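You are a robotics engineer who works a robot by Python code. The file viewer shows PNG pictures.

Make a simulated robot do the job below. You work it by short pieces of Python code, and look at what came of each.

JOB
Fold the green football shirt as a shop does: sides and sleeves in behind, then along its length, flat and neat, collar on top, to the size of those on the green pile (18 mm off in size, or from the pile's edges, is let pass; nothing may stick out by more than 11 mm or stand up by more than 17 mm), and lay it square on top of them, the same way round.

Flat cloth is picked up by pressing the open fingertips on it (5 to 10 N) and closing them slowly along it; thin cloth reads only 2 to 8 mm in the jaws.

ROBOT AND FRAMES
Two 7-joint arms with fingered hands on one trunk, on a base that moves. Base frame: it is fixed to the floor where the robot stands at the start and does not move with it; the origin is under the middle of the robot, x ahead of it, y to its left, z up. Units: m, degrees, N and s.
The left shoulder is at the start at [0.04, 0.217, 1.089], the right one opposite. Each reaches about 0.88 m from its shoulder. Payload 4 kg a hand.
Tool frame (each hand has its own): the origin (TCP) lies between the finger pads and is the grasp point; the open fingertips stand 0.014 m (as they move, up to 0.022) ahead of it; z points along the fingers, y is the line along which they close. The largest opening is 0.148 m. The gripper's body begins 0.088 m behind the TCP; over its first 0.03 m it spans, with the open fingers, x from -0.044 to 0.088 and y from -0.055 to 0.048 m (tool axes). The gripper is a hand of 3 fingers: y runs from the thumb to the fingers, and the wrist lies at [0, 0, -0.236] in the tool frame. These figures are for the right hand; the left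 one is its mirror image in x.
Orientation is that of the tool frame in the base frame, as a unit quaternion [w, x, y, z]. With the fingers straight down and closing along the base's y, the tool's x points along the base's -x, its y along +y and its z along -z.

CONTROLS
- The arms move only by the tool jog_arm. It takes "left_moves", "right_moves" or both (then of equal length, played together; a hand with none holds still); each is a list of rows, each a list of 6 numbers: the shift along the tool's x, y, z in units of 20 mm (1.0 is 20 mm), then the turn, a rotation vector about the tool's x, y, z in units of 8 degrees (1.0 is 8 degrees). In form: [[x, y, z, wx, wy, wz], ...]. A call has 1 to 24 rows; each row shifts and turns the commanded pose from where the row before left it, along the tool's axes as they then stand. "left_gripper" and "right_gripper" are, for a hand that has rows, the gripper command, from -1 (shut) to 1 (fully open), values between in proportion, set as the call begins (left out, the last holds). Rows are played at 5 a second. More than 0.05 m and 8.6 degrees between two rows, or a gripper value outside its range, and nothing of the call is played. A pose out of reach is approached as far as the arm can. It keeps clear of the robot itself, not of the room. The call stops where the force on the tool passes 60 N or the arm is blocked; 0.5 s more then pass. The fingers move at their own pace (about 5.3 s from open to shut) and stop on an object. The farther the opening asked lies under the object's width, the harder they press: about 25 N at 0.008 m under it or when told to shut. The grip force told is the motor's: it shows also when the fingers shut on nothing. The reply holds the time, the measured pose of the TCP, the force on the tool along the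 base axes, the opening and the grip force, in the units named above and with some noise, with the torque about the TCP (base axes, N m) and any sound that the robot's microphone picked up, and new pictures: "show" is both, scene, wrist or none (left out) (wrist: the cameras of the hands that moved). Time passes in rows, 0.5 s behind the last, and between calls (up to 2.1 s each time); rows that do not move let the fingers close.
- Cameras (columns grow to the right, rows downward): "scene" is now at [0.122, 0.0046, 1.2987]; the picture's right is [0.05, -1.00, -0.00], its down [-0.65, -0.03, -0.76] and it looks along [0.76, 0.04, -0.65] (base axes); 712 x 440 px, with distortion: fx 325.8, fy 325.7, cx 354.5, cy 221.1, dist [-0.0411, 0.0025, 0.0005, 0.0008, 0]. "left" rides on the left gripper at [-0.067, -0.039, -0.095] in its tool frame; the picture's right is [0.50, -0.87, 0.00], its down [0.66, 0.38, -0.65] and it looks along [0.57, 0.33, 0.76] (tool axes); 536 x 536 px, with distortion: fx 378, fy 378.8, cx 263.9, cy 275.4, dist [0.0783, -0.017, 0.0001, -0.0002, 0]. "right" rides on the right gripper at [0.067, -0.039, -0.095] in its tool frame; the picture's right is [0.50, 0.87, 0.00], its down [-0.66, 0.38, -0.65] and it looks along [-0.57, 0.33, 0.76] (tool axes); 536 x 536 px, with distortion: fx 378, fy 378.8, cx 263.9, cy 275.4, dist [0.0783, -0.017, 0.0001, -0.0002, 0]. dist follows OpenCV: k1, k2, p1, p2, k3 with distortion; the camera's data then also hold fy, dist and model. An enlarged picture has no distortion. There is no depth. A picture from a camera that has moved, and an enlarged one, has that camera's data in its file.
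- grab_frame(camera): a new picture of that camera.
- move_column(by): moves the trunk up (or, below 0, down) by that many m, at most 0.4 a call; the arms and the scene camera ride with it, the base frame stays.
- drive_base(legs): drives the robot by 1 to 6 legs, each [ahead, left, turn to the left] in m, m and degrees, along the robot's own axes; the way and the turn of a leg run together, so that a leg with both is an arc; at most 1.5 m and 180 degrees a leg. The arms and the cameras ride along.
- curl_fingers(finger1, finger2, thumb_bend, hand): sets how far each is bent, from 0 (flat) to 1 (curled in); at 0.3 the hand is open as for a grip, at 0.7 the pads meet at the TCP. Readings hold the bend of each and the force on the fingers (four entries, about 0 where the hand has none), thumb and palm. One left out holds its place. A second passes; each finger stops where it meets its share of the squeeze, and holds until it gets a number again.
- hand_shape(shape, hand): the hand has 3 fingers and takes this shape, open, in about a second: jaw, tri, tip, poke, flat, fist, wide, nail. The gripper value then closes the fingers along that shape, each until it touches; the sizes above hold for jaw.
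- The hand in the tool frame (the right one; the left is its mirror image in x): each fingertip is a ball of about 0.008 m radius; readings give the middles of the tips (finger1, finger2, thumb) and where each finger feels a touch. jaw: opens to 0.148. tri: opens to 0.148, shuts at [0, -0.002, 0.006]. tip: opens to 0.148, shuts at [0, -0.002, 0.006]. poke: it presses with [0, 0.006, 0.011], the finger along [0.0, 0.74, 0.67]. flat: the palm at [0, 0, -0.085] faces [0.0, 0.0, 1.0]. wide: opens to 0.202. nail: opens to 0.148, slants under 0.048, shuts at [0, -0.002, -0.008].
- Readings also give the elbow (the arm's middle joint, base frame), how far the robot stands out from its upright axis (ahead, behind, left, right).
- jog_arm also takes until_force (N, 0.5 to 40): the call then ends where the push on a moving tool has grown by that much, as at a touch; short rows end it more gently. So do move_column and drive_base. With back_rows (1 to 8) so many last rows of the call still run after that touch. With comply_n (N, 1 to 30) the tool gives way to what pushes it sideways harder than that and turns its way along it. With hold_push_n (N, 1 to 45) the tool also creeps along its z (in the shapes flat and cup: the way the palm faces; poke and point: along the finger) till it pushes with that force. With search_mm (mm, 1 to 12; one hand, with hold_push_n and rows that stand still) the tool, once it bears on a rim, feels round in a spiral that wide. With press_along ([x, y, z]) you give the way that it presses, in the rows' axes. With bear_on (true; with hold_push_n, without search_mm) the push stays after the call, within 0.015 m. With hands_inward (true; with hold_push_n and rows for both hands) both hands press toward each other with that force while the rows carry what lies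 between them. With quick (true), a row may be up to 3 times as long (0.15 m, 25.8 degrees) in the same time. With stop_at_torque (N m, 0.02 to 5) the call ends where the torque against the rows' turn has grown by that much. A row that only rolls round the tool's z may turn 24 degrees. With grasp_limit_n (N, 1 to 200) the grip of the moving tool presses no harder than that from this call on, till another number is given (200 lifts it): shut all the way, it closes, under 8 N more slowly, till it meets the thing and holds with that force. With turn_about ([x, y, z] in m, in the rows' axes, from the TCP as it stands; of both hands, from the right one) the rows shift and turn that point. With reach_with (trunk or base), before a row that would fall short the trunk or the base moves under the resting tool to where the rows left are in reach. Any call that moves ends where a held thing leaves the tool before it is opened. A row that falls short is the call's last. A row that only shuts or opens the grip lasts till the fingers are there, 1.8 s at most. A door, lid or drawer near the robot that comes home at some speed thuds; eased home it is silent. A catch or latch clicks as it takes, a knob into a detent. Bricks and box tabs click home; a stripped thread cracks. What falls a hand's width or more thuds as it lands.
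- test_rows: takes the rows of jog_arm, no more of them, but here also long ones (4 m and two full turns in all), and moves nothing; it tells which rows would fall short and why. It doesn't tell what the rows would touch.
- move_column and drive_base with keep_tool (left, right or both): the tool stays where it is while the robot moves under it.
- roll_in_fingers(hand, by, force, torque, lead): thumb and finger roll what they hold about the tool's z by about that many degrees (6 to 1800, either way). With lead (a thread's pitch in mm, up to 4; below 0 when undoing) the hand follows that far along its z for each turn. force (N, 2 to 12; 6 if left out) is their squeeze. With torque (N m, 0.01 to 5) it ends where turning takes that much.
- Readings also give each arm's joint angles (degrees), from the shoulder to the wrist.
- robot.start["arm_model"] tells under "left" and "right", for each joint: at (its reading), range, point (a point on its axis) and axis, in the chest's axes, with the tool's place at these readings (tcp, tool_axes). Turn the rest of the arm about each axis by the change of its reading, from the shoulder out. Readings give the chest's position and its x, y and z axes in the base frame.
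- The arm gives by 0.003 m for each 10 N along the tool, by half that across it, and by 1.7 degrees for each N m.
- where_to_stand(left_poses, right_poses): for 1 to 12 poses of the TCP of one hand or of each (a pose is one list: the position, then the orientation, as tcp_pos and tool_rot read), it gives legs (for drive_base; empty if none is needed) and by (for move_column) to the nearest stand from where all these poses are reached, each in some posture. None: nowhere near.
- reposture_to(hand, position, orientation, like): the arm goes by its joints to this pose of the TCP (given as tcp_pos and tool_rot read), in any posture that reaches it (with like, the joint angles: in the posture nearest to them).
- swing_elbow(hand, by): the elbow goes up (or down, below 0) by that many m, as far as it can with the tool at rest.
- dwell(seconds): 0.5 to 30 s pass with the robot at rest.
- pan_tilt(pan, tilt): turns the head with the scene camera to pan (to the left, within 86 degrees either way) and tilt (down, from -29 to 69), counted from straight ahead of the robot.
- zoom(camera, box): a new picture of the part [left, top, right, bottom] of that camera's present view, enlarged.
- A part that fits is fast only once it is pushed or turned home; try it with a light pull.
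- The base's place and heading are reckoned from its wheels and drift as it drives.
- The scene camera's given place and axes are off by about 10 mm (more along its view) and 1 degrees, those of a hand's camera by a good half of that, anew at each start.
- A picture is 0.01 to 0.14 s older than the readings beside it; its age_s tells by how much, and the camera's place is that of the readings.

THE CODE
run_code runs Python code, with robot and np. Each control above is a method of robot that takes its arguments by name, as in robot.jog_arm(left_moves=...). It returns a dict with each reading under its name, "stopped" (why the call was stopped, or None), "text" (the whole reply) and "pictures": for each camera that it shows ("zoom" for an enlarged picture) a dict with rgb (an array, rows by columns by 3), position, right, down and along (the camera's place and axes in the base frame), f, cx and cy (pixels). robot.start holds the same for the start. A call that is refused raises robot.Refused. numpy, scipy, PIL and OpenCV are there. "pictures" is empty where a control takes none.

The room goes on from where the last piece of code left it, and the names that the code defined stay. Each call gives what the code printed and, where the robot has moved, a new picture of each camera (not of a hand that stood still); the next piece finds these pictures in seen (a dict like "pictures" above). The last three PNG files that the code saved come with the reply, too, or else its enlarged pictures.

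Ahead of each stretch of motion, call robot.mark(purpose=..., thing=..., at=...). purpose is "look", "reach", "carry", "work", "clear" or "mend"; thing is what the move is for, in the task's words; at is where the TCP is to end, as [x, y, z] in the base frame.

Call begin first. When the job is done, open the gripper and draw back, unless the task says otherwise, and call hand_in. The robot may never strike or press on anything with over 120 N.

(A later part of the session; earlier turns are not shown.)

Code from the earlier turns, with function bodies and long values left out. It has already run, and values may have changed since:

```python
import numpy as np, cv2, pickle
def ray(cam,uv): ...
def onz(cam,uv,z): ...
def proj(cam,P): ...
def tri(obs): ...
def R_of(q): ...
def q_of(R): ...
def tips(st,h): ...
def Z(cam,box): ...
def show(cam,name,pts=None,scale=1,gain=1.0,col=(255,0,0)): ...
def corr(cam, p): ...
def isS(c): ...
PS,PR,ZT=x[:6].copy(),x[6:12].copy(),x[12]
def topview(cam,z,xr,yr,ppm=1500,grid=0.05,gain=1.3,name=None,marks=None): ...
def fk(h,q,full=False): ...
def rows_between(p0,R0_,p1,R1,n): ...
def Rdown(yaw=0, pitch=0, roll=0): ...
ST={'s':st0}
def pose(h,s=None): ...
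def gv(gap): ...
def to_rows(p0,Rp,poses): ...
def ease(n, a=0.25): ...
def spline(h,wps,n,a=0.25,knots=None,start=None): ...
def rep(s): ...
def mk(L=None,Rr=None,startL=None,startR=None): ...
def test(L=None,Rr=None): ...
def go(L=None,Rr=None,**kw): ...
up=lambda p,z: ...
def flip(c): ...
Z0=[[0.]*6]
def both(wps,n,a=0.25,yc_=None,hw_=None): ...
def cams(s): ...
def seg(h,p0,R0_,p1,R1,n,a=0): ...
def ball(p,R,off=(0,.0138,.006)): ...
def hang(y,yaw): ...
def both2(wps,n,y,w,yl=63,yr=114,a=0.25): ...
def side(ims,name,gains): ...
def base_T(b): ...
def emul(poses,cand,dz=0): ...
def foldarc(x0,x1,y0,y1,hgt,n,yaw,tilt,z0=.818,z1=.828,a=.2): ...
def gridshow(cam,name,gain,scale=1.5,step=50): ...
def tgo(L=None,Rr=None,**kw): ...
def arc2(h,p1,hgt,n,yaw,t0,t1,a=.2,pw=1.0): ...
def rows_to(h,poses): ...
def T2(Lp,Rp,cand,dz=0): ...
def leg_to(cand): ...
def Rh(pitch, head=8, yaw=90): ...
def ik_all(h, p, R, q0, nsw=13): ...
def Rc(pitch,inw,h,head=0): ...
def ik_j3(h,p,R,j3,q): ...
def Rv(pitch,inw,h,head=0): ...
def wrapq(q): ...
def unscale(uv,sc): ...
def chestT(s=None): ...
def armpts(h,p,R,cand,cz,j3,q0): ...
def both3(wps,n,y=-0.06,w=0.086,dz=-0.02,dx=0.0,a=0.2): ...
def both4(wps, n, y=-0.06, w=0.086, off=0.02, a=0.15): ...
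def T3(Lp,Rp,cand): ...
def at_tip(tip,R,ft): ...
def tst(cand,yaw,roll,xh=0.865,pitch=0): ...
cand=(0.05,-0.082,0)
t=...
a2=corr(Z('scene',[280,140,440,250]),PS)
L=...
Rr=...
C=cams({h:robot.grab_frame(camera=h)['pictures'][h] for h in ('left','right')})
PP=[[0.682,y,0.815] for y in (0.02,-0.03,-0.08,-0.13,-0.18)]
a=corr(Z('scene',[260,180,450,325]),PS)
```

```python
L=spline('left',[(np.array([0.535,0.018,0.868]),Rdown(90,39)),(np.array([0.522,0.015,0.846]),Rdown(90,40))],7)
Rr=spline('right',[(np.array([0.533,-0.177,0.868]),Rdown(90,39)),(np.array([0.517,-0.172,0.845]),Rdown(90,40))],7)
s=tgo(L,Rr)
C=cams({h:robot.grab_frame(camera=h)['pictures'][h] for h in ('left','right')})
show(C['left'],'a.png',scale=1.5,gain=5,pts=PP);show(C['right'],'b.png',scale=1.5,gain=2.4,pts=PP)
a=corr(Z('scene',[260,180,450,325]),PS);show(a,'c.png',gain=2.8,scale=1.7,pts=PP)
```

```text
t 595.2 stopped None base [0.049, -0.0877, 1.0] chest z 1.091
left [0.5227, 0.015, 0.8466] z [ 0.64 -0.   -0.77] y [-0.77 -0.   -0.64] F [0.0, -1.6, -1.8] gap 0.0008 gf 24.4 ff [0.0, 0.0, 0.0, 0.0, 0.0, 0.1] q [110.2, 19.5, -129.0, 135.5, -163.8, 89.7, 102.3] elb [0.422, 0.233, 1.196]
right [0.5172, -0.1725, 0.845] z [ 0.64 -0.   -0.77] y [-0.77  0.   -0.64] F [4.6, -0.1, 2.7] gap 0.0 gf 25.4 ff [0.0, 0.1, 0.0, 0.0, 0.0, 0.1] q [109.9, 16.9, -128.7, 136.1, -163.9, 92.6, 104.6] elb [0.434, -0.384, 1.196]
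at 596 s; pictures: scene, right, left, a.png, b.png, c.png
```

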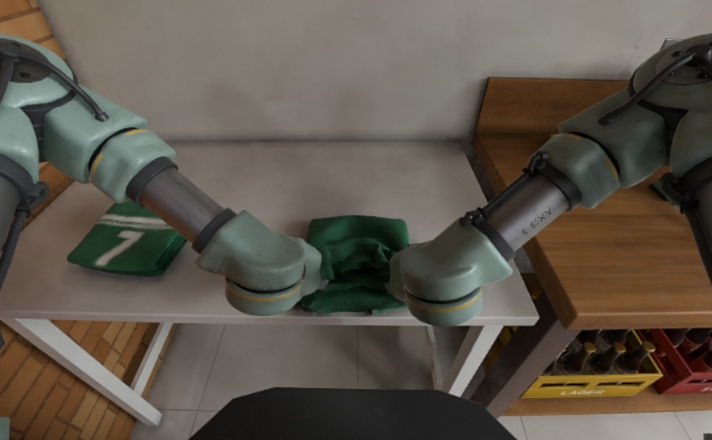

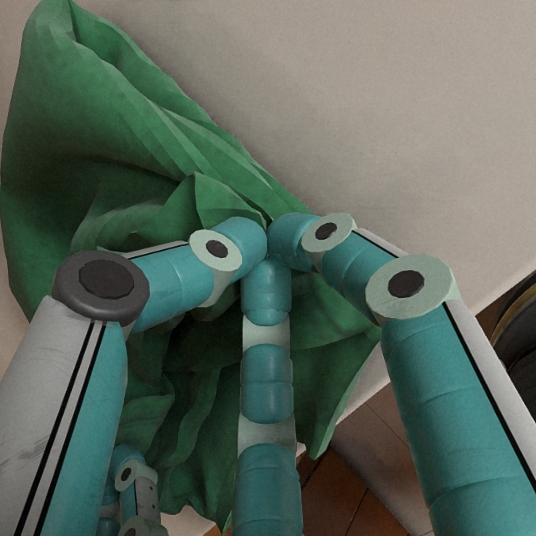

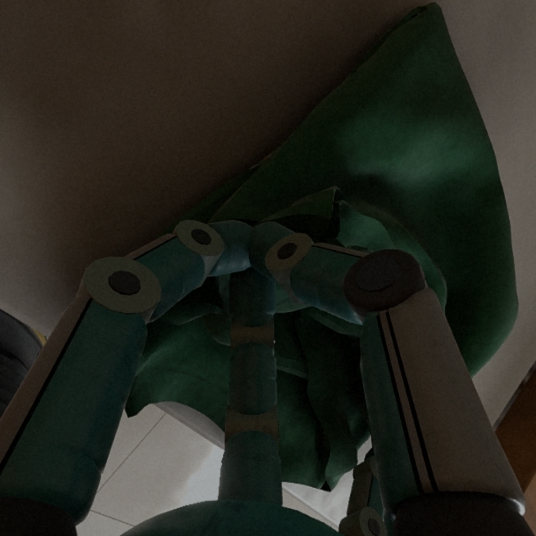

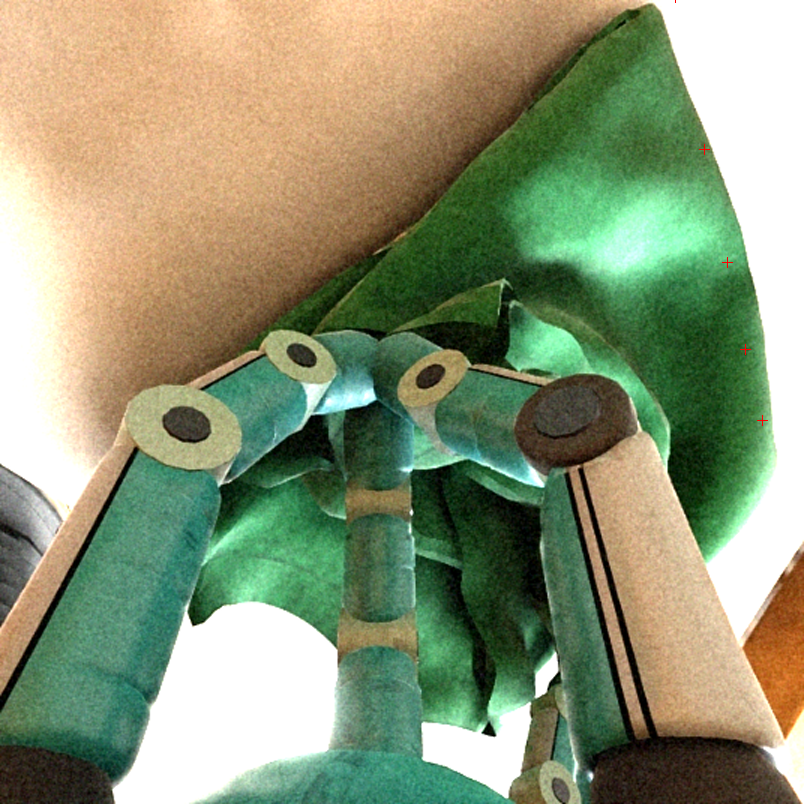

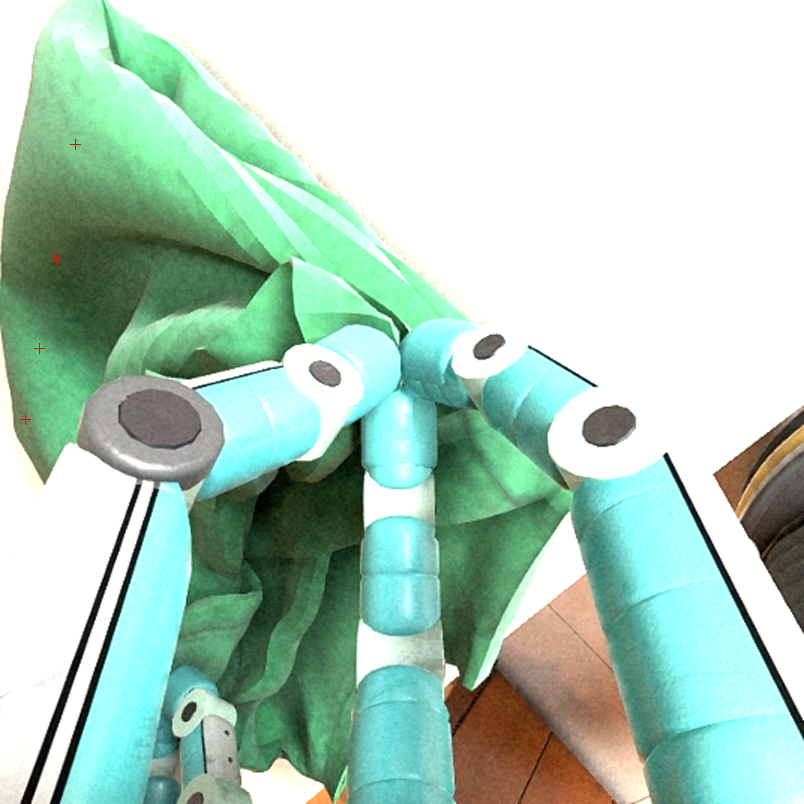

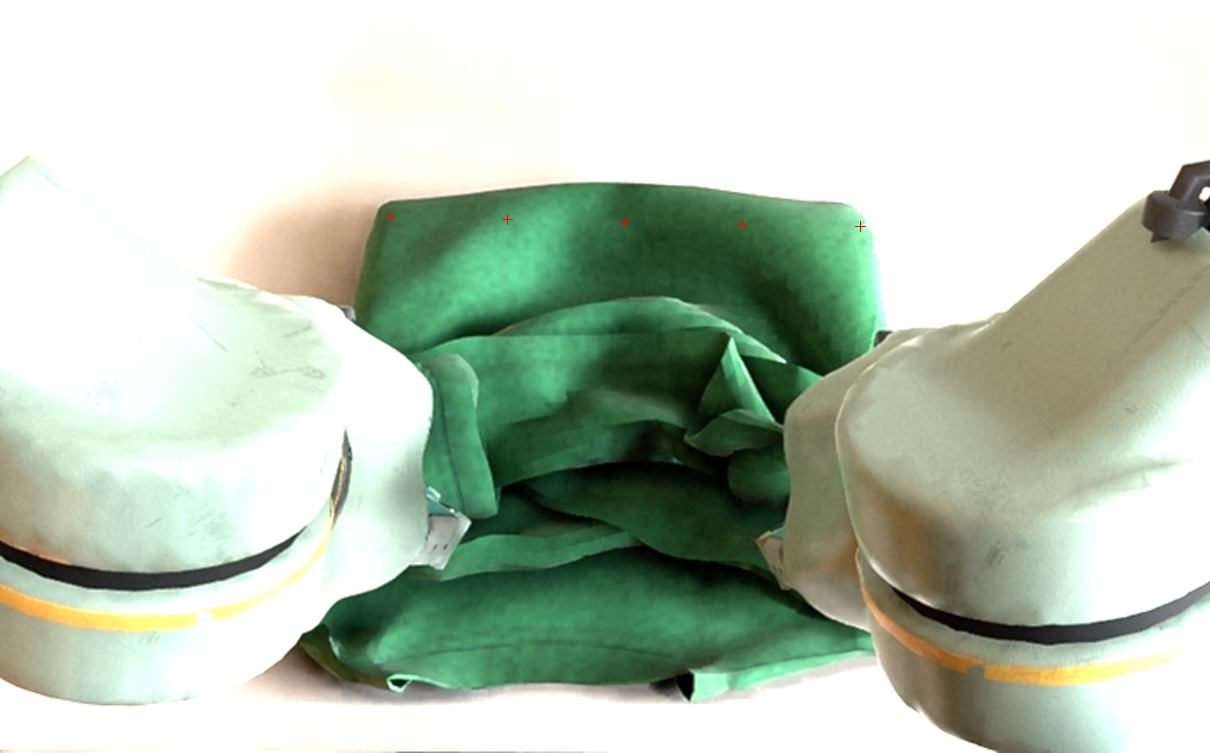

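```python
robot.mark(purpose='clear',thing="the shirt's hem",at=[0.60,0.05,0.91])
s=rep(robot.jog_arm(left_moves=Z0*4,right_moves=Z0*4,left_gripper=gv(.028),right_gripper=gv(.028)))
L=spline('left',[(np.array([0.512,0.018,0.872]),Rdown(90,34)),(np.array([0.545,0.035,0.905]),Rdown(90,18)),(np.array([0.62,0.04,0.905]),Rdown(90,2))],14)
Rr=spline('right',[(np.array([0.507,-0.175,0.872]),Rdown(90,34)),(np.array([0.54,-0.195,0.905]),Rdown(90,18)),(np.array([0.62,-0.20,0.905]),Rdown(90,2))],14)
s=tgo(L,Rr)
C=cams({h:robot.grab_frame(camera=h)['pictures'][h] for h in ('left','right')})
show(C['left'],'a.png',scale=1.5,gain=5,pts=PP);show(C['right'],'b.png',scale=1.5,gain=2.4,pts=PP)
a=corr(Z('scene',[265,195,445,325]),PS);show(a,'c.png',gain=2.8,scale=1.8,pts=PP)
```

```text
t 597.2 stopped None base [0.049, -0.0877, 1.0] chest z 1.091
left [0.5228, 0.015, 0.8464] z [ 0.65  0.   -0.76] y [-0.76 -0.   -0.65] F [0.0, -1.8, -2.2] gap 0.0275 gf 0.0 ff [0.1, 0.0, 0.0, 0.0, 0.0, 0.0] q [110.1, 19.3, -129.2, 135.7, -164.6, 90.2, 102.6] elb [0.422, 0.232, 1.195]
right [0.5172, -0.1725, 0.845] z [ 0.64 -0.   -0.77] y [-0.77  0.   -0.64] F [4.3, 0.0, 2.9] gap 0.0278 gf 0.0 ff [0.0, 0.0, 0.0, 0.1, 0.0, 0.1] q [109.9, 17.0, -128.6, 136.1, -163.8, 92.6, 104.6] elb [0.434, -0.384, 1.196]
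t 601.1 stopped None base [0.049, -0.0877, 1.0] chest z 1.0915
left [0.62, 0.0396, 0.9048] z [ 0.03  0.   -1.  ] y [-1.    0.   -0.03] F [0.2, -1.2, 0.3] gap 0.0275 gf 0.2 ff [0.0, 0.0, 0.0, 0.0, 0.0, 0.1] q [112.1, 19.9, -119.5, 81.1, -91.9, 85.9, 27.0] elb [0.417, 0.233, 1.211]
right [0.6199, -0.1995, 0.9048] z [ 0.04 -0.   -1.  ] y [-1.    0.   -0.04] F [0.0, 0.7, 0.8] gap 0.0275 gf 0.1 ff [0.0, 0.1, 0.1, 0.0, 0.1, 0.0] q [111.7, 20.4, -118.1, 82.6, -93.9, 86.3, 30.2] elb [0.424, -0.402, 1.209]
at 601 s; pictures: scene, right, left, a.png, b.png, c.png
```

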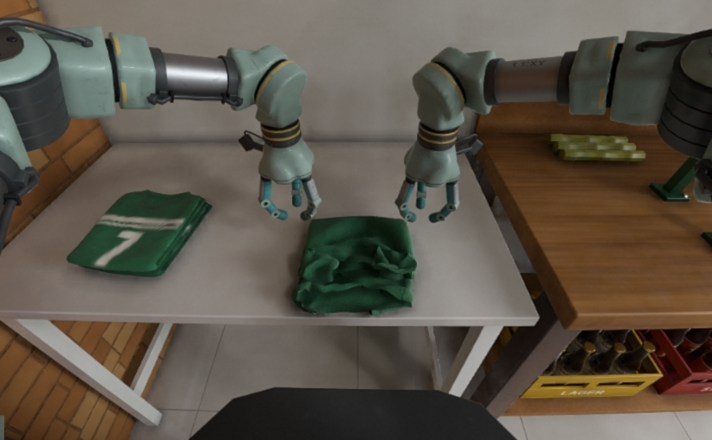

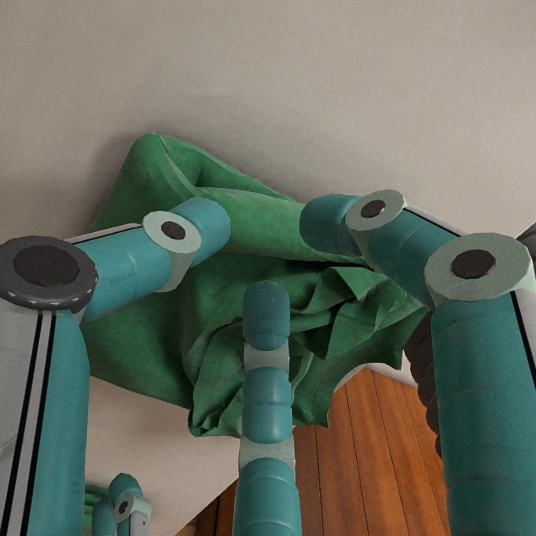

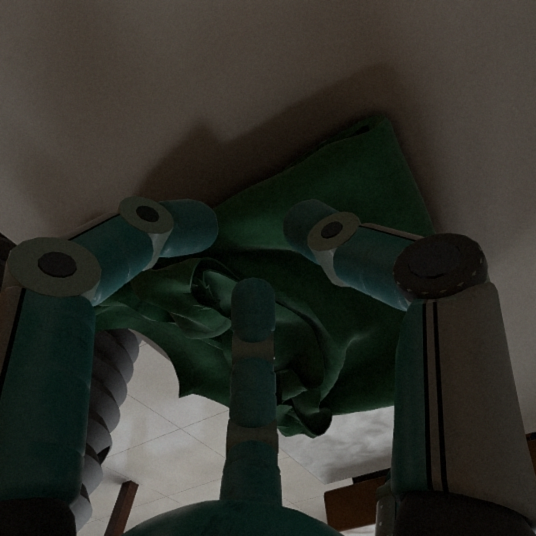

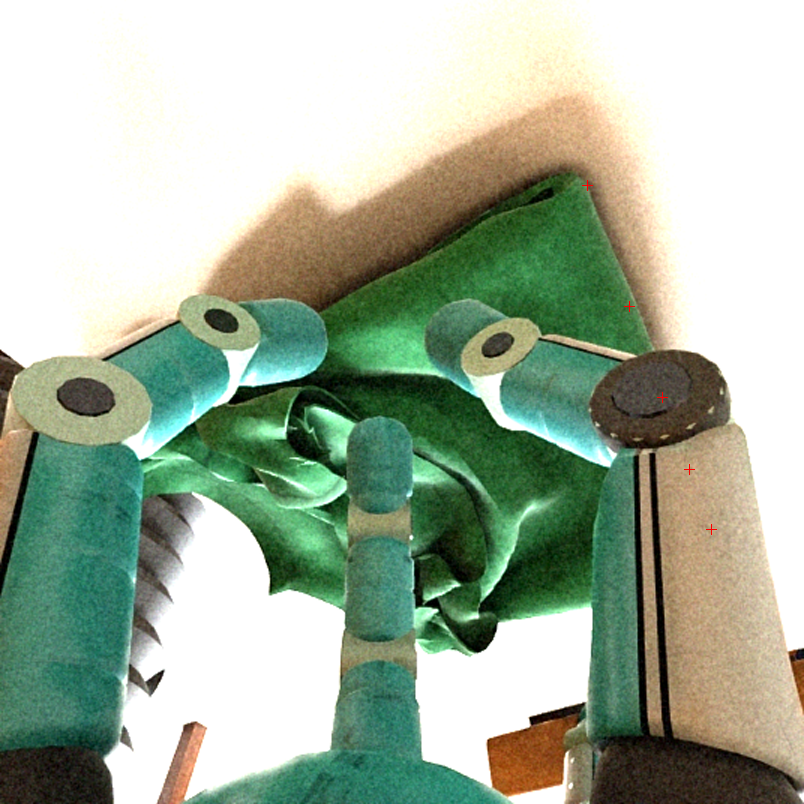

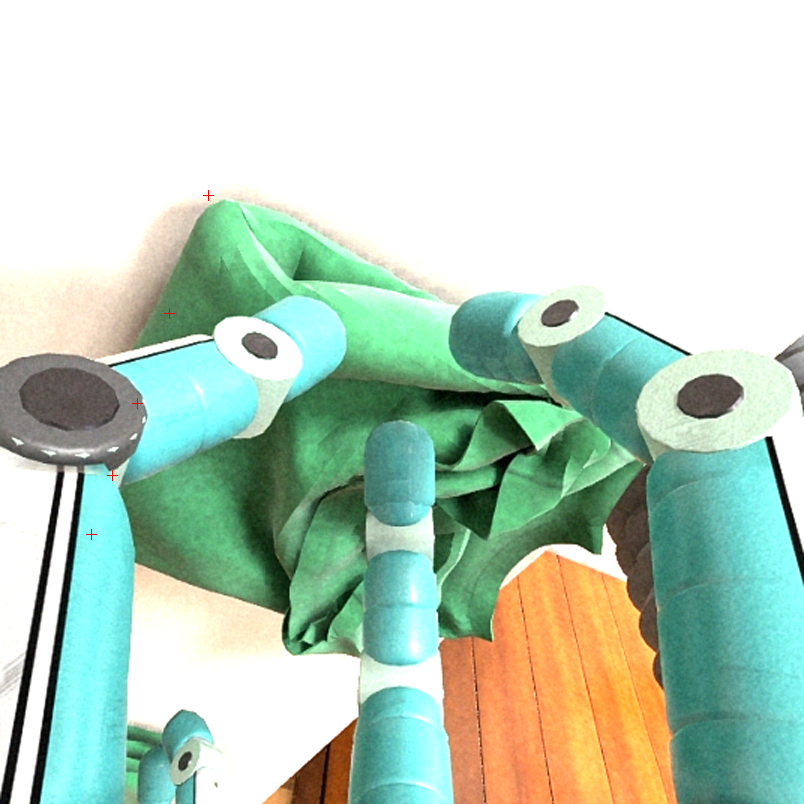

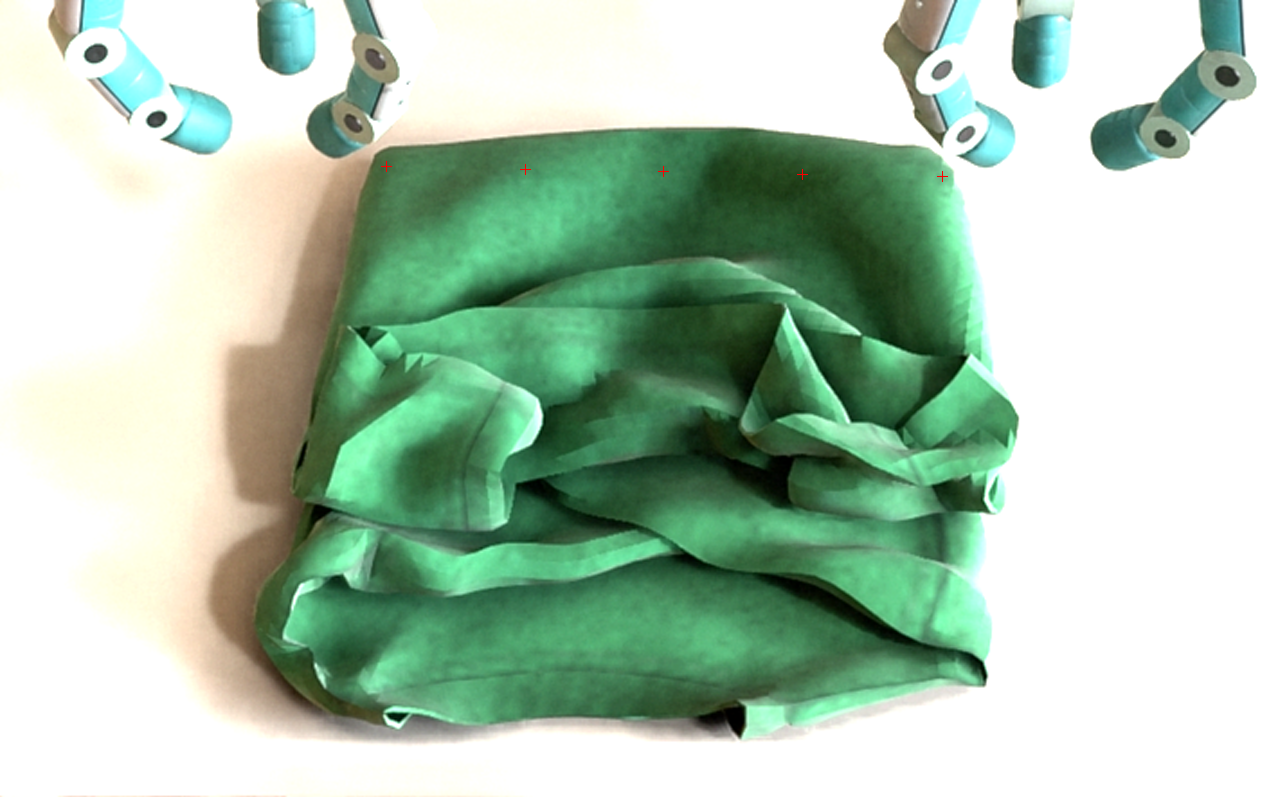

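```python
topview(C['left'],0.813,(0.56,0.74),(-0.10,0.06),ppm=4500,gain=4.5,name='a.png',grid=.01)
topview(C['right'],0.815,(0.56,0.74),(-0.22,-0.06),ppm=4500,gain=2.2,name='b.png',grid=.01)
print('left corner',tri([(a,unscale((380,150),1.8)),(C['left'],unscale((578,178),1.5))]))
print('right corner',tri([(a,unscale((938,152),1.8)),(C['right'],unscale((228,200),1.5))]))
print('right hem corner',tri([(a,unscale((783,303),1.8)),(C['right'],unscale((488,540),1.5))]))
zp2=corr(Z('scene',[55,180,225,290]),PS)
topview(zp2,0.838,(0.48,0.82),(0.24,0.54),ppm=2700,gain=2.8,name='c.png',grid=.02);
```

```text
left corner (array([0.681 , 0.0238, 0.8212]), [array([-3.4,  2.8]), array([5.3, 3.2])])
right corner (array([ 0.6777, -0.1814,  0.8259]), [array([6.8, 5.7]), array([-9.9,  6.7])])
right hem corner (array([ 0.5524, -0.1263,  0.8742]), [array([17.1, 14. ]), array([-16.8,  12.4])])
at 601 s; pictures: a.png, b.png, c.png
```

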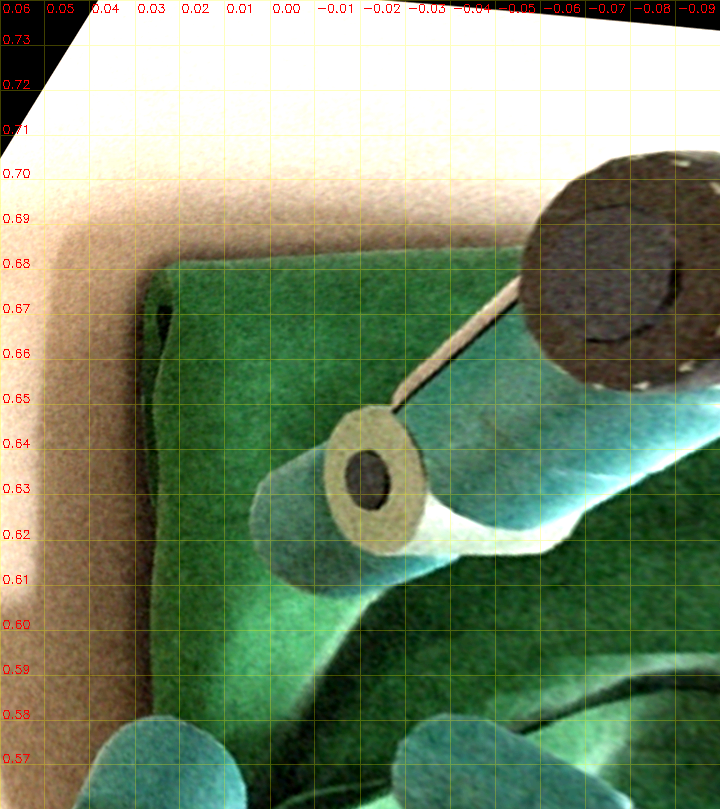

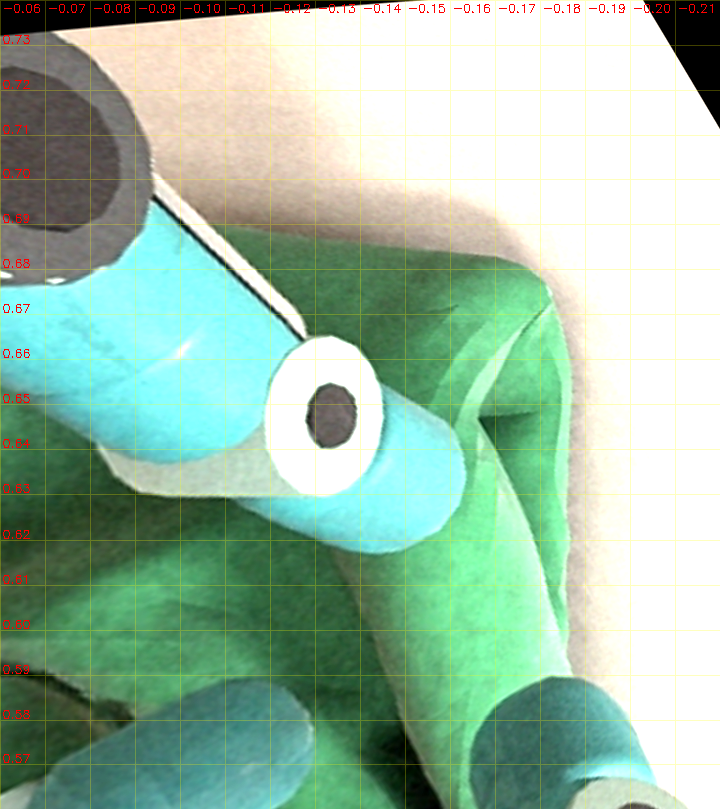

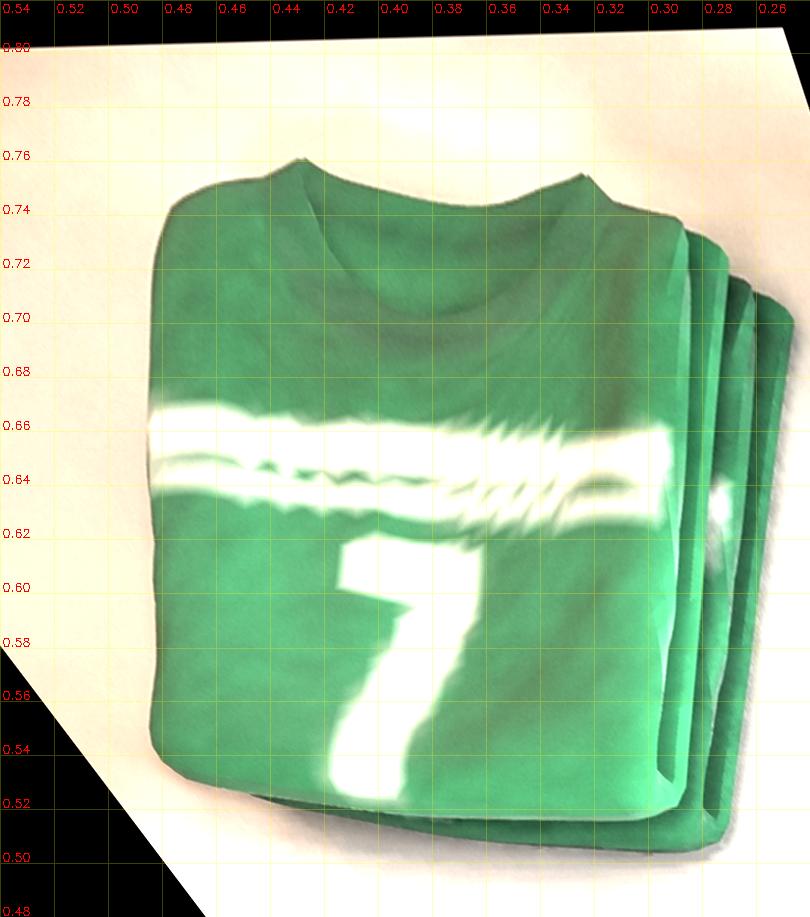

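```python
sc=corr(robot.grab_frame(camera='scene')['pictures']['scene'],PS)
print('wall foot on the table',onz(sc,[(111,142),(60,181),(5,232)],0.802).round(3))
show(sc,'a.png',gain=2.2,scale=2)
```

```text
wall foot on the table [[1.056 0.723 0.802]
 [0.843 0.742 0.802]
 [0.643 0.735 0.802]]
at 601 s; pictures: a.png
```

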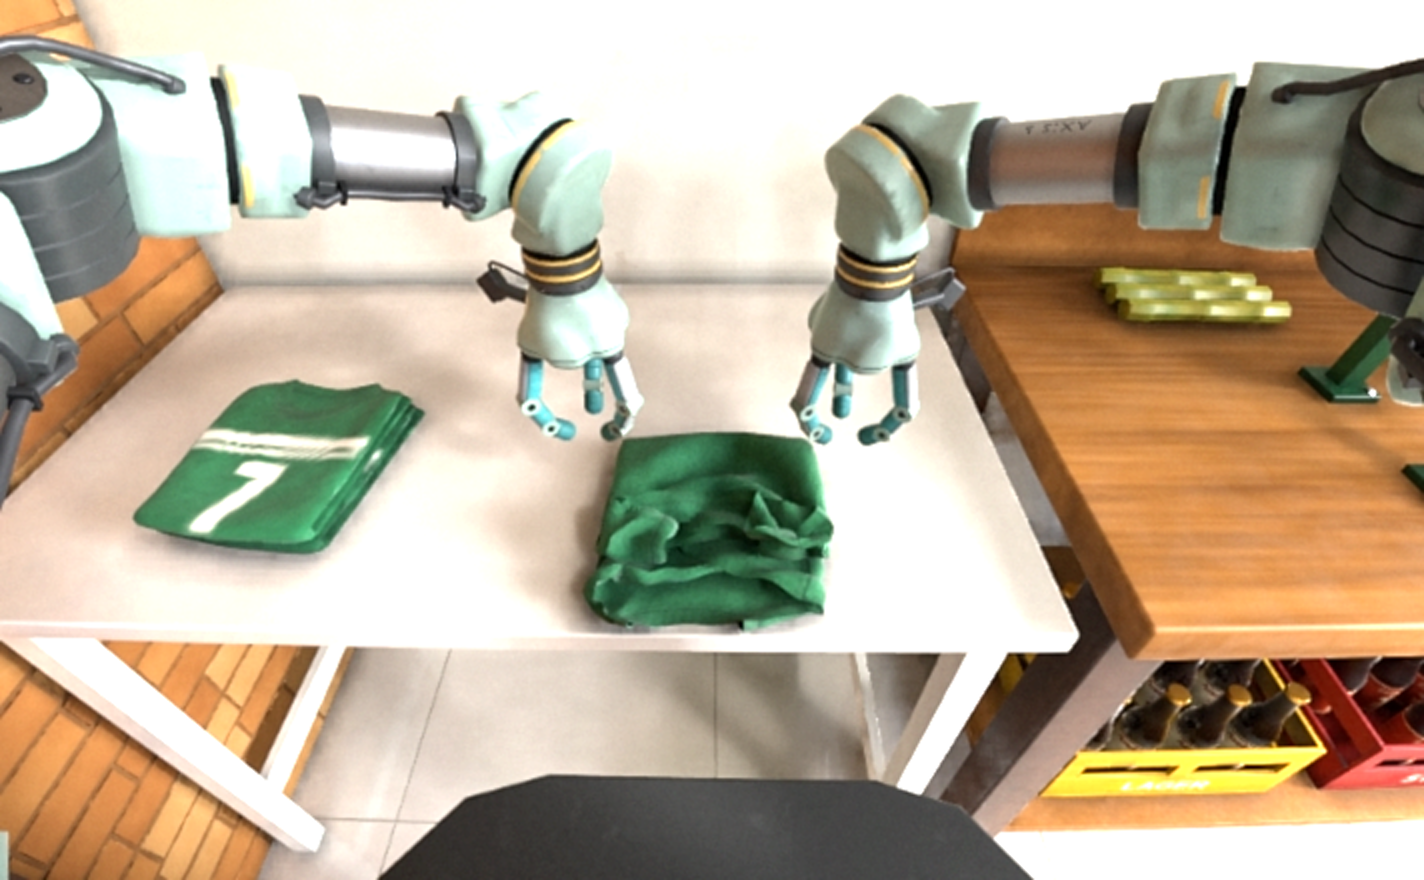

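```python
def pair(x,z,pitch,yc=0.385,w=0.078,head=-2.5):
    u=np.array([-np.sin(np.radians(head)),np.cos(np.radians(head)),0]);c=np.array([x,yc,z])
    return (c+w*u,Rh(pitch,head)),(c-w*u,Rh(pitch,head))
path=[(0.80,1.07,20),(0.775,1.05,20),(0.70,1.02,22),(0.61,0.95,25),(0.56,0.89,25),(0.54,0.855,25)]
for cand in ((0.17,0.06,22),(0.15,0.10,15),(0.17,0.10,20),(0.13,0.13,10),(0.15,0.14,20),(0.12,0.10,12),(0.12,0.16,0)):
    Lp=[pair(*w)[0] for w in path];Rp=[pair(*w)[1] for w in path]
    t=T3(Lp,Rp,cand)
    ey=[]
    for j3 in (-95,-120):
        q=np.array(ST['s']['left_joint angles'],float);m=0
        for p,R in Lp:
            q,e,pts=armpts('left',p,R,cand,1.09,j3,q);m=max(m,pts[3,1])
        ey.append(round(m,3))
    print(cand,'elbow y',ey,t[:260])
```

```text
(0.17, 0.06, 22) elbow y [np.float64(0.629), np.float64(0.621)] left hand would fall short: row 1 (row 1: the arm is stretched; short by 0.013 m and 1.0 degrees) | 
(0.15, 0.1, 15) elbow y [np.float64(0.666), np.float64(0.658)] right hand would fall short: row 1 (row 1: the arm is stretched; short by 0.016 m and 1.0 degrees) | 
(0.17, 0.1, 20) elbow y [np.float64(0.664), np.float64(0.654)] every row is in reach | 
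(0.13, 0.13, 10) elbow y [np.float64(0.687), np.float64(0.679)] right hand would fall short: row 1 (row 1: the arm is stretched; short by 0.038 m and 3.0 degrees) | 
(0.15, 0.14, 20) elbow y [np.float64(0.418), np.float64(0.418)] every row is in reach | 
(0.12, 0.1, 12) elbow y [np.float64(0.661), np.float64(0.401)] left hand would fall short: row 1 (row 1: the arm is stretched; short by 0.014 m and 1.0 degrees) | right hand would fall short: row 1, 2 (row 1: the arm is stretched; short by 0.063 m and 5.0 degrees) | 
(0.12, 0.16, 0) elbow y [np.float64(0.711), np.float64(0.706)] right hand would fall short: row 1, 2 (row 1: joint 2 at its end (1 is at the shoulder); short by 0.08 m and 5.0 degrees) |
at 601 s; pictures: scene
```

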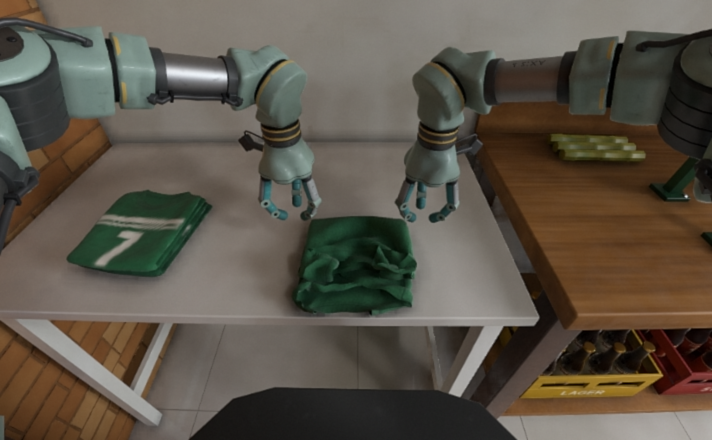

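```python
path=[(0.795,1.07,36),(0.775,1.05,34),(0.70,1.02,30),(0.61,0.95,25),(0.56,0.89,22),(0.54,0.855,20)]
q0L=np.array([100,10,-100,70,-130,90,40.])
for cand in ((0.15,0.03,24),(0.16,0.0,27),(0.17,-0.02,30),(0.13,0.04,22),(0.14,0.06,20),(0.16,0.02,25),(0.18,-0.04,30)):
    Lp=[pair(*w)[0] for w in path];Rp=[pair(*w)[1] for w in path]
    t=T3(Lp,Rp,cand)
    ey=[]
    for j3 in (-95,-120):
        m=0
        for p,R in Lp:
            q,e,pts=armpts('left',p,R,cand,1.09,j3,q0L);m=max(m,pts[3,1])
        ey.append((round(float(m),3),int(q[3])))
    print(cand,'elbow y',ey,t[:260])
```

```text
(0.15, 0.03, 24) elbow y [(0.59, 108), (0.58, 108)] every row is in reach | 
(0.16, 0.0, 27) elbow y [(0.56, 104), (0.55, 104)] every row is in reach | 
(0.17, -0.02, 30) elbow y [(0.538, 100), (0.528, 100)] left hand would fall short: row 1 (row 1: the arm is stretched; short by 0.004 m and 0.0 degrees) | 
(0.13, 0.04, 22) elbow y [(0.596, 107), (0.585, 107)] every row is in reach | 
(0.14, 0.06, 20) elbow y [(0.619, 113), (0.609, 113)] every row is in reach | 
(0.16, 0.02, 25) elbow y [(0.582, 108), (0.572, 108)] every row is in reach | 
(0.18, -0.04, 30) elbow y [(0.522, 99), (0.513, 99)] left hand would fall short: row 1 (row 1: the arm is stretched; short by 0.006 m and 1.0 degrees) |
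at 601 s; pictures: scene
```

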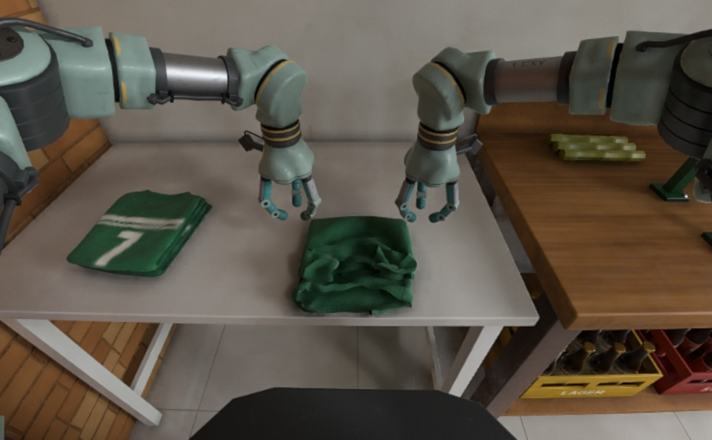

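```python
robot.mark(purpose='reach',thing='fold of the green football shirt',at=[0.668,0.004,0.823])
b=ST['s']['robot x, y, heading']
s=rep(robot.drive_base(legs=[leg_to((b[0]+0.05,b[1],b[2]))]))
RP=Rdown(90,-16)
cL=np.array([0.668,0.004,0]);cR=np.array([0.670,-0.160,0])
L=spline('left',[(np.array([0.673,0.012,0.885]),Rdown(90,-10)),(up(cL,0.858),RP)],9)
Rr=spline('right',[(np.array([0.675,-0.168,0.887]),Rdown(90,-10)),(up(cR,0.862),RP)],9)
test(L+[(up(cL,0.815),RP)],Rr+[(up(cR,0.815),RP)])
s=tgo(L,Rr,left_gripper=gv(.036),right_gripper=gv(.038))
C=cams({h:robot.grab_frame(camera=h)['pictures'][h] for h in ('left','right')})
for h,n,g_,yr in (('left','a.png',4.5,(-0.08,0.06)),('right','b.png',2.2,(-0.22,-0.08))):
    T=tips(s,h);print(T.round(4))
    topview(C[h],0.813,(0.60,0.73),yr,ppm=5500,gain=g_,name=n,grid=.01,marks=T)
```

```text
t 602.9 stopped None base [0.1008, -0.0894, 0.8] chest z 1.0915
left [0.6691, 0.0386, 0.9049] z [ 0.03  0.   -1.  ] y [-1.    0.   -0.03] F [0.5, -1.2, 0.0] gap 0.0275 gf 0.0 ff [0.1, 0.0, 0.0, 0.0, 0.0, 0.0] q [112.1, 20.0, -119.4, 81.3, -92.0, 85.7, 27.2] elb [0.468, 0.233, 1.211]
right [0.6687, -0.2008, 0.9062] z [ 0.04 -0.   -1.  ] y [-1.    0.01 -0.04] F [0.6, 0.4, 0.4] gap 0.0275 gf 0.1 ff [0.1, 0.0, 0.0, 0.0, 0.0, 0.0] q [111.8, 20.5, -118.1, 82.7, -93.9, 86.3, 30.2] elb [0.473, -0.404, 1.21]
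every row is in reach
left fingertips at the last pose, as now bent (base frame): [[0.657, 0.023, 0.812], [0.657, -0.015, 0.812], [0.688, 0.004, 0.803]]
right fingertips at the last pose, as now bent (base frame): [[0.658, -0.18, 0.812], [0.658, -0.141, 0.812], [0.69, -0.16, 0.802]]
t 606.0 stopped None base [0.1007, -0.0894, 0.8] chest z 1.0915
left [0.669, 0.0035, 0.8575] z [-0.28 -0.   -0.96] y [-0.96  0.    0.28] F [0.8, -0.2, 0.8] gap 0.0348 gf 0.0 ff [0.0, 0.0, 0.0, 0.0, 0.0, 0.0] q [102.0, 6.6, -122.7, 52.7, -83.6, 104.2, 3.2] elb [0.498, 0.149, 1.152]
right [0.6707, -0.1598, 0.861] z [-0.28 -0.   -0.96] y [-0.96  0.    0.28] F [-1.1, -0.3, 0.4] gap 0.0373 gf 0.0 ff [0.1, 0.0, 0.0, 0.0, 0.0, 0.0] q [101.7, 5.7, -121.5, 51.6, -84.8, 105.6, 4.3] elb [0.503, -0.311, 1.151]
[[ 0.655   0.0256  0.8551]
 [ 0.655  -0.0189  0.8562]
 [ 0.6918  0.0035  0.8445]]
[[ 0.6551 -0.1829  0.8584]
 [ 0.6563 -0.1368  0.8588]
 [ 0.6954 -0.1602  0.8473]]
at 606 s; pictures: scene, right, left, a.png, b.png
```

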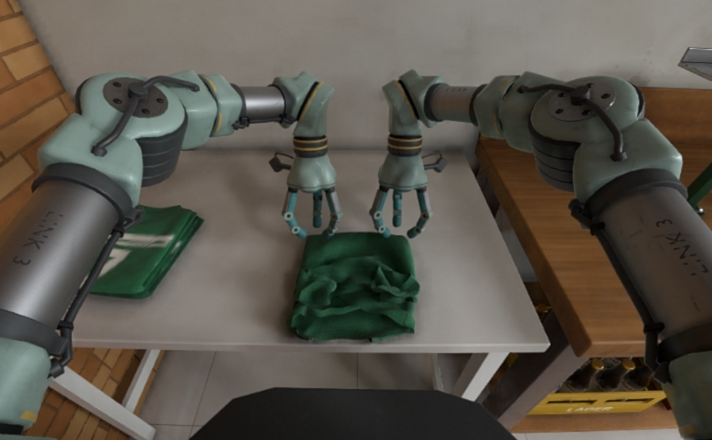

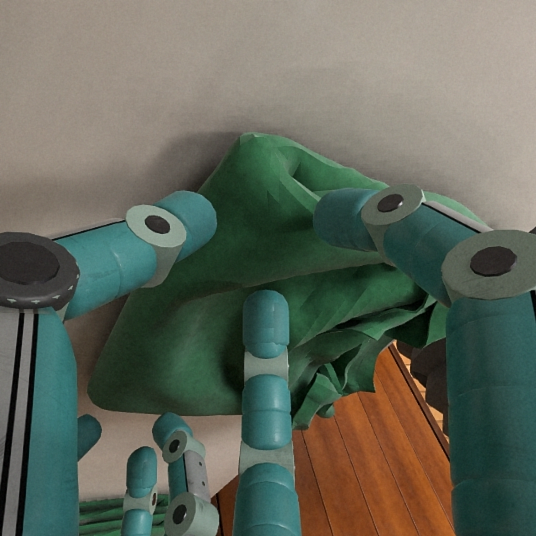

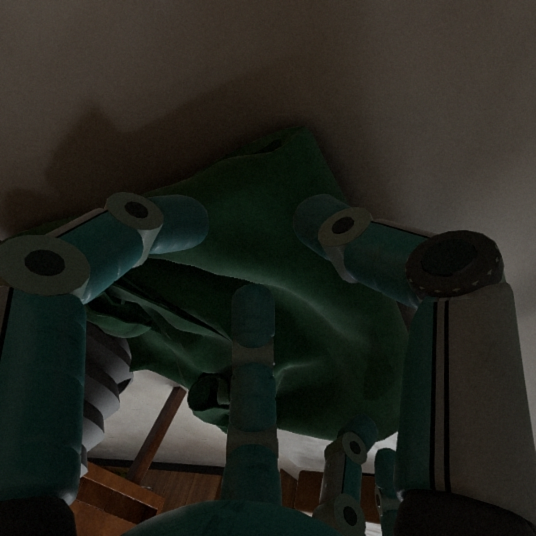

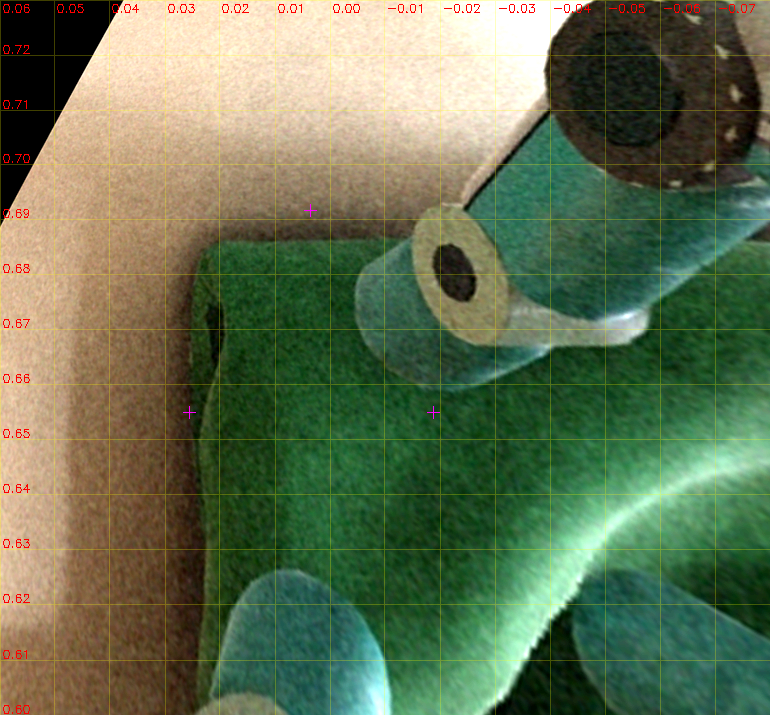

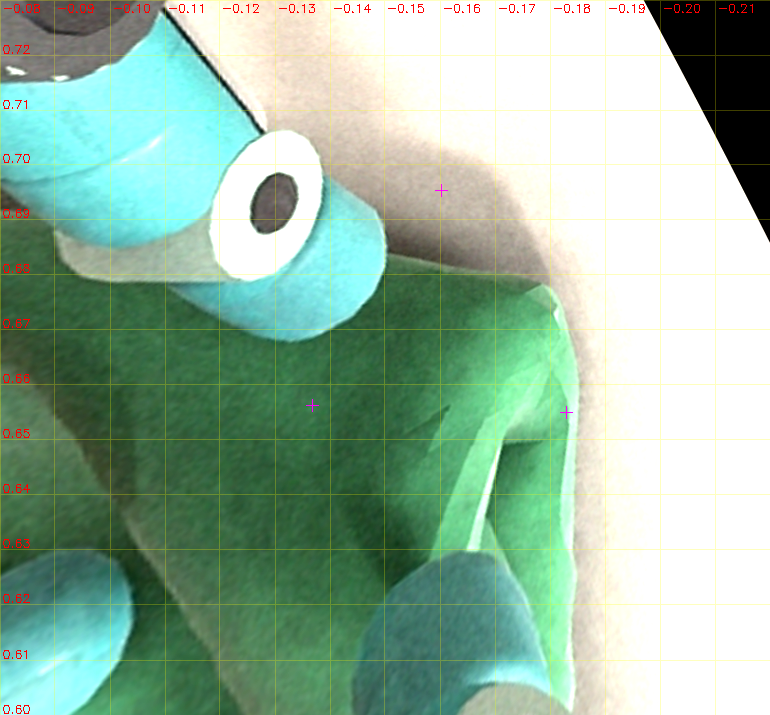

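```python
cL=np.array([0.6685,0.001,0]);cR=np.array([0.6655,-0.157,0])
zl=(.850,.842,.835,.829,.825,.822,.819,.817);zr=(.852,.843,.836,.830,.826,.823,.820,.818)
s=tgo([(up(cL,z),RP) for z in zl],[(up(cR,z),RP) for z in zr],until_force=4)
s=rep(robot.jog_arm(left_moves=Z0*3,right_moves=Z0*3,hold_push_n=5))
pl,_=pose('left');pr,_=pose('right');print(tips(s,'left').round(4),tips(s,'right').round(4))
dz=[0.0006,0.0012,0.0018,0.0024,0.003,0.0033,0.0033,0.0033,0.0033]
s=go([(pl-[0,0,d],RP) for d in dz],[(pr-[0,0,d],RP) for d in dz],left_gripper=-1,right_gripper=-1,hold_push_n=7)
if not s['stopped']:
    robot.mark(purpose='carry',thing='the folded green football shirt',at=[0.535,0.463,0.86])
    L=spline('left',[(np.array([0.668,0.001,0.84]),Rdown(90,-15)),(np.array([0.66,0.002,0.875]),Rdown(90,-12))],8)
    Rr=spline('right',[(np.array([0.666,-0.157,0.84]),Rdown(90,-15)),(np.array([0.659,-0.158,0.875]),Rdown(90,-12))],8)
    s=tgo(L,Rr)
    C=cams({h:robot.grab_frame(camera=h)['pictures'][h] for h in ('left','right')})
    show(C['left'],'a.png',scale=1.6,gain=5);show(C['right'],'b.png',scale=1.6,gain=2.4)
    a=corr(Z('scene',[265,195,445,345]),PS);show(a,'c.png',gain=2.8,scale=1.8)
```

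```text
t 608.6 stopped stopped in row 8 (left hand): the force on the tool changed by as much as was asked; the commanded pose now lies on the row's line, as far along as the tool got base [0.1007, -0.0894, 0.8] chest z 1.0915
left [0.6688, 0.0015, 0.8234] z [-0.28  0.   -0.96] y [-0.96 -0.01  0.28] F [0.3, -0.3, 2.4] gap 0.0354 gf 0.0 ff [0.2, 0.0, 0.0, 0.1, 0.1, 0.1] q [98.4, 5.9, -122.7, 51.7, -84.3, 101.2, 5.2] elb [0.501, 0.145, 1.13]
right [0.6647, -0.157, 0.8228] z [-0.28  0.01 -0.96] y [-0.96 -0.    0.28] F [-1.2, 0.2, -0.3] gap 0.0378 gf 0.1 ff [0.1, 0.0, 0.0, 0.1, 0.0, 0.1] q [98.1, 6.5, -120.6, 53.7, -85.2, 100.6, 8.1] elb [0.505, -0.316, 1.128]
t 610.0 stopped None base [0.1008, -0.0895, 0.8] chest z 1.0915
left [0.6678, 0.0013, 0.823] z [-0.27  0.   -0.96] y [-0.96 -0.01  0.27] F [1.0, -0.2, 3.5] gap 0.037 gf 0.1 ff [0.0, 0.0, 0.0, 0.0, 0.0, 0.0] q [98.4, 6.0, -122.7, 52.0, -84.3, 101.0, 5.5] elb [0.501, 0.146, 1.13]
right [0.6651, -0.1568, 0.8209] z [-0.27  0.01 -0.96] y [-0.96  0.    0.27] F [1.7, -0.5, 7.0] gap 0.0386 gf 0.1 ff [0.1, 0.0, 0.0, 0.0, 6.1, 0.0] q [97.9, 6.6, -120.4, 54.1, -85.4, 99.8, 8.8] elb [0.505, -0.317, 1.127]
[[ 0.6536  0.0233  0.8208]
 [ 0.654  -0.0214  0.8215]
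 [ 0.6906  0.0016  0.8101]] [[ 0.6494 -0.1798  0.8179]
 [ 0.6508 -0.1338  0.8188]
 [ 0.6889 -0.1569  0.8092]]
t 612.2 stopped None base [0.1007, -0.0894, 0.8] chest z 1.0915
left [0.668, 0.0005, 0.8195] z [-0.28 -0.01 -0.96] y [-0.96  0.01  0.28] F [1.4, -2.7, 5.7] gap 0.0057 gf 25.0 ff [0.1, 0.0, 0.0, 0.1, 0.0, 0.0] q [97.9, 6.0, -122.4, 51.6, -84.1, 100.6, 4.7] elb [0.501, 0.146, 1.127]
right [0.6637, -0.155, 0.8177] z [-0.28  0.   -0.96] y [-0.96 -0.    0.28] F [-1.2, 2.4, 5.5] gap 0.0132 gf 25.2 ff [0.0, 0.0, 0.1, 0.0, 0.0, 0.1] q [97.4, 5.7, -120.9, 52.6, -85.3, 100.8, 7.5] elb [0.506, -0.311, 1.124]
t 614.4 stopped None base [0.1007, -0.0894, 0.8] chest z 1.0915
left [0.6592, 0.0014, 0.8727] z [-0.21  0.01 -0.98] y [-0.98  0.01  0.21] F [0.7, -3.6, 0.2] gap 0.0057 gf 25.6 ff [0.0, 0.0, 0.0, 0.1, 0.1, 0.0] q [105.3, 9.8, -120.7, 62.9, -85.0, 99.1, 12.0] elb [0.4921, 0.169, 1.173]
right [0.6583, -0.1578, 0.8719] z [-0.21 -0.   -0.98] y [-0.98 -0.    0.21] F [-0.8, 3.6, -1.4] gap 0.013 gf 25.0 ff [0.0, 0.1, 0.0, 0.0, 0.0, 0.0] q [104.7, 9.7, -119.1, 63.4, -86.1, 99.2, 14.6] elb [0.497, -0.336, 1.17]
at 615 s; pictures: scene, right, left, a.png, b.png, c.png
```

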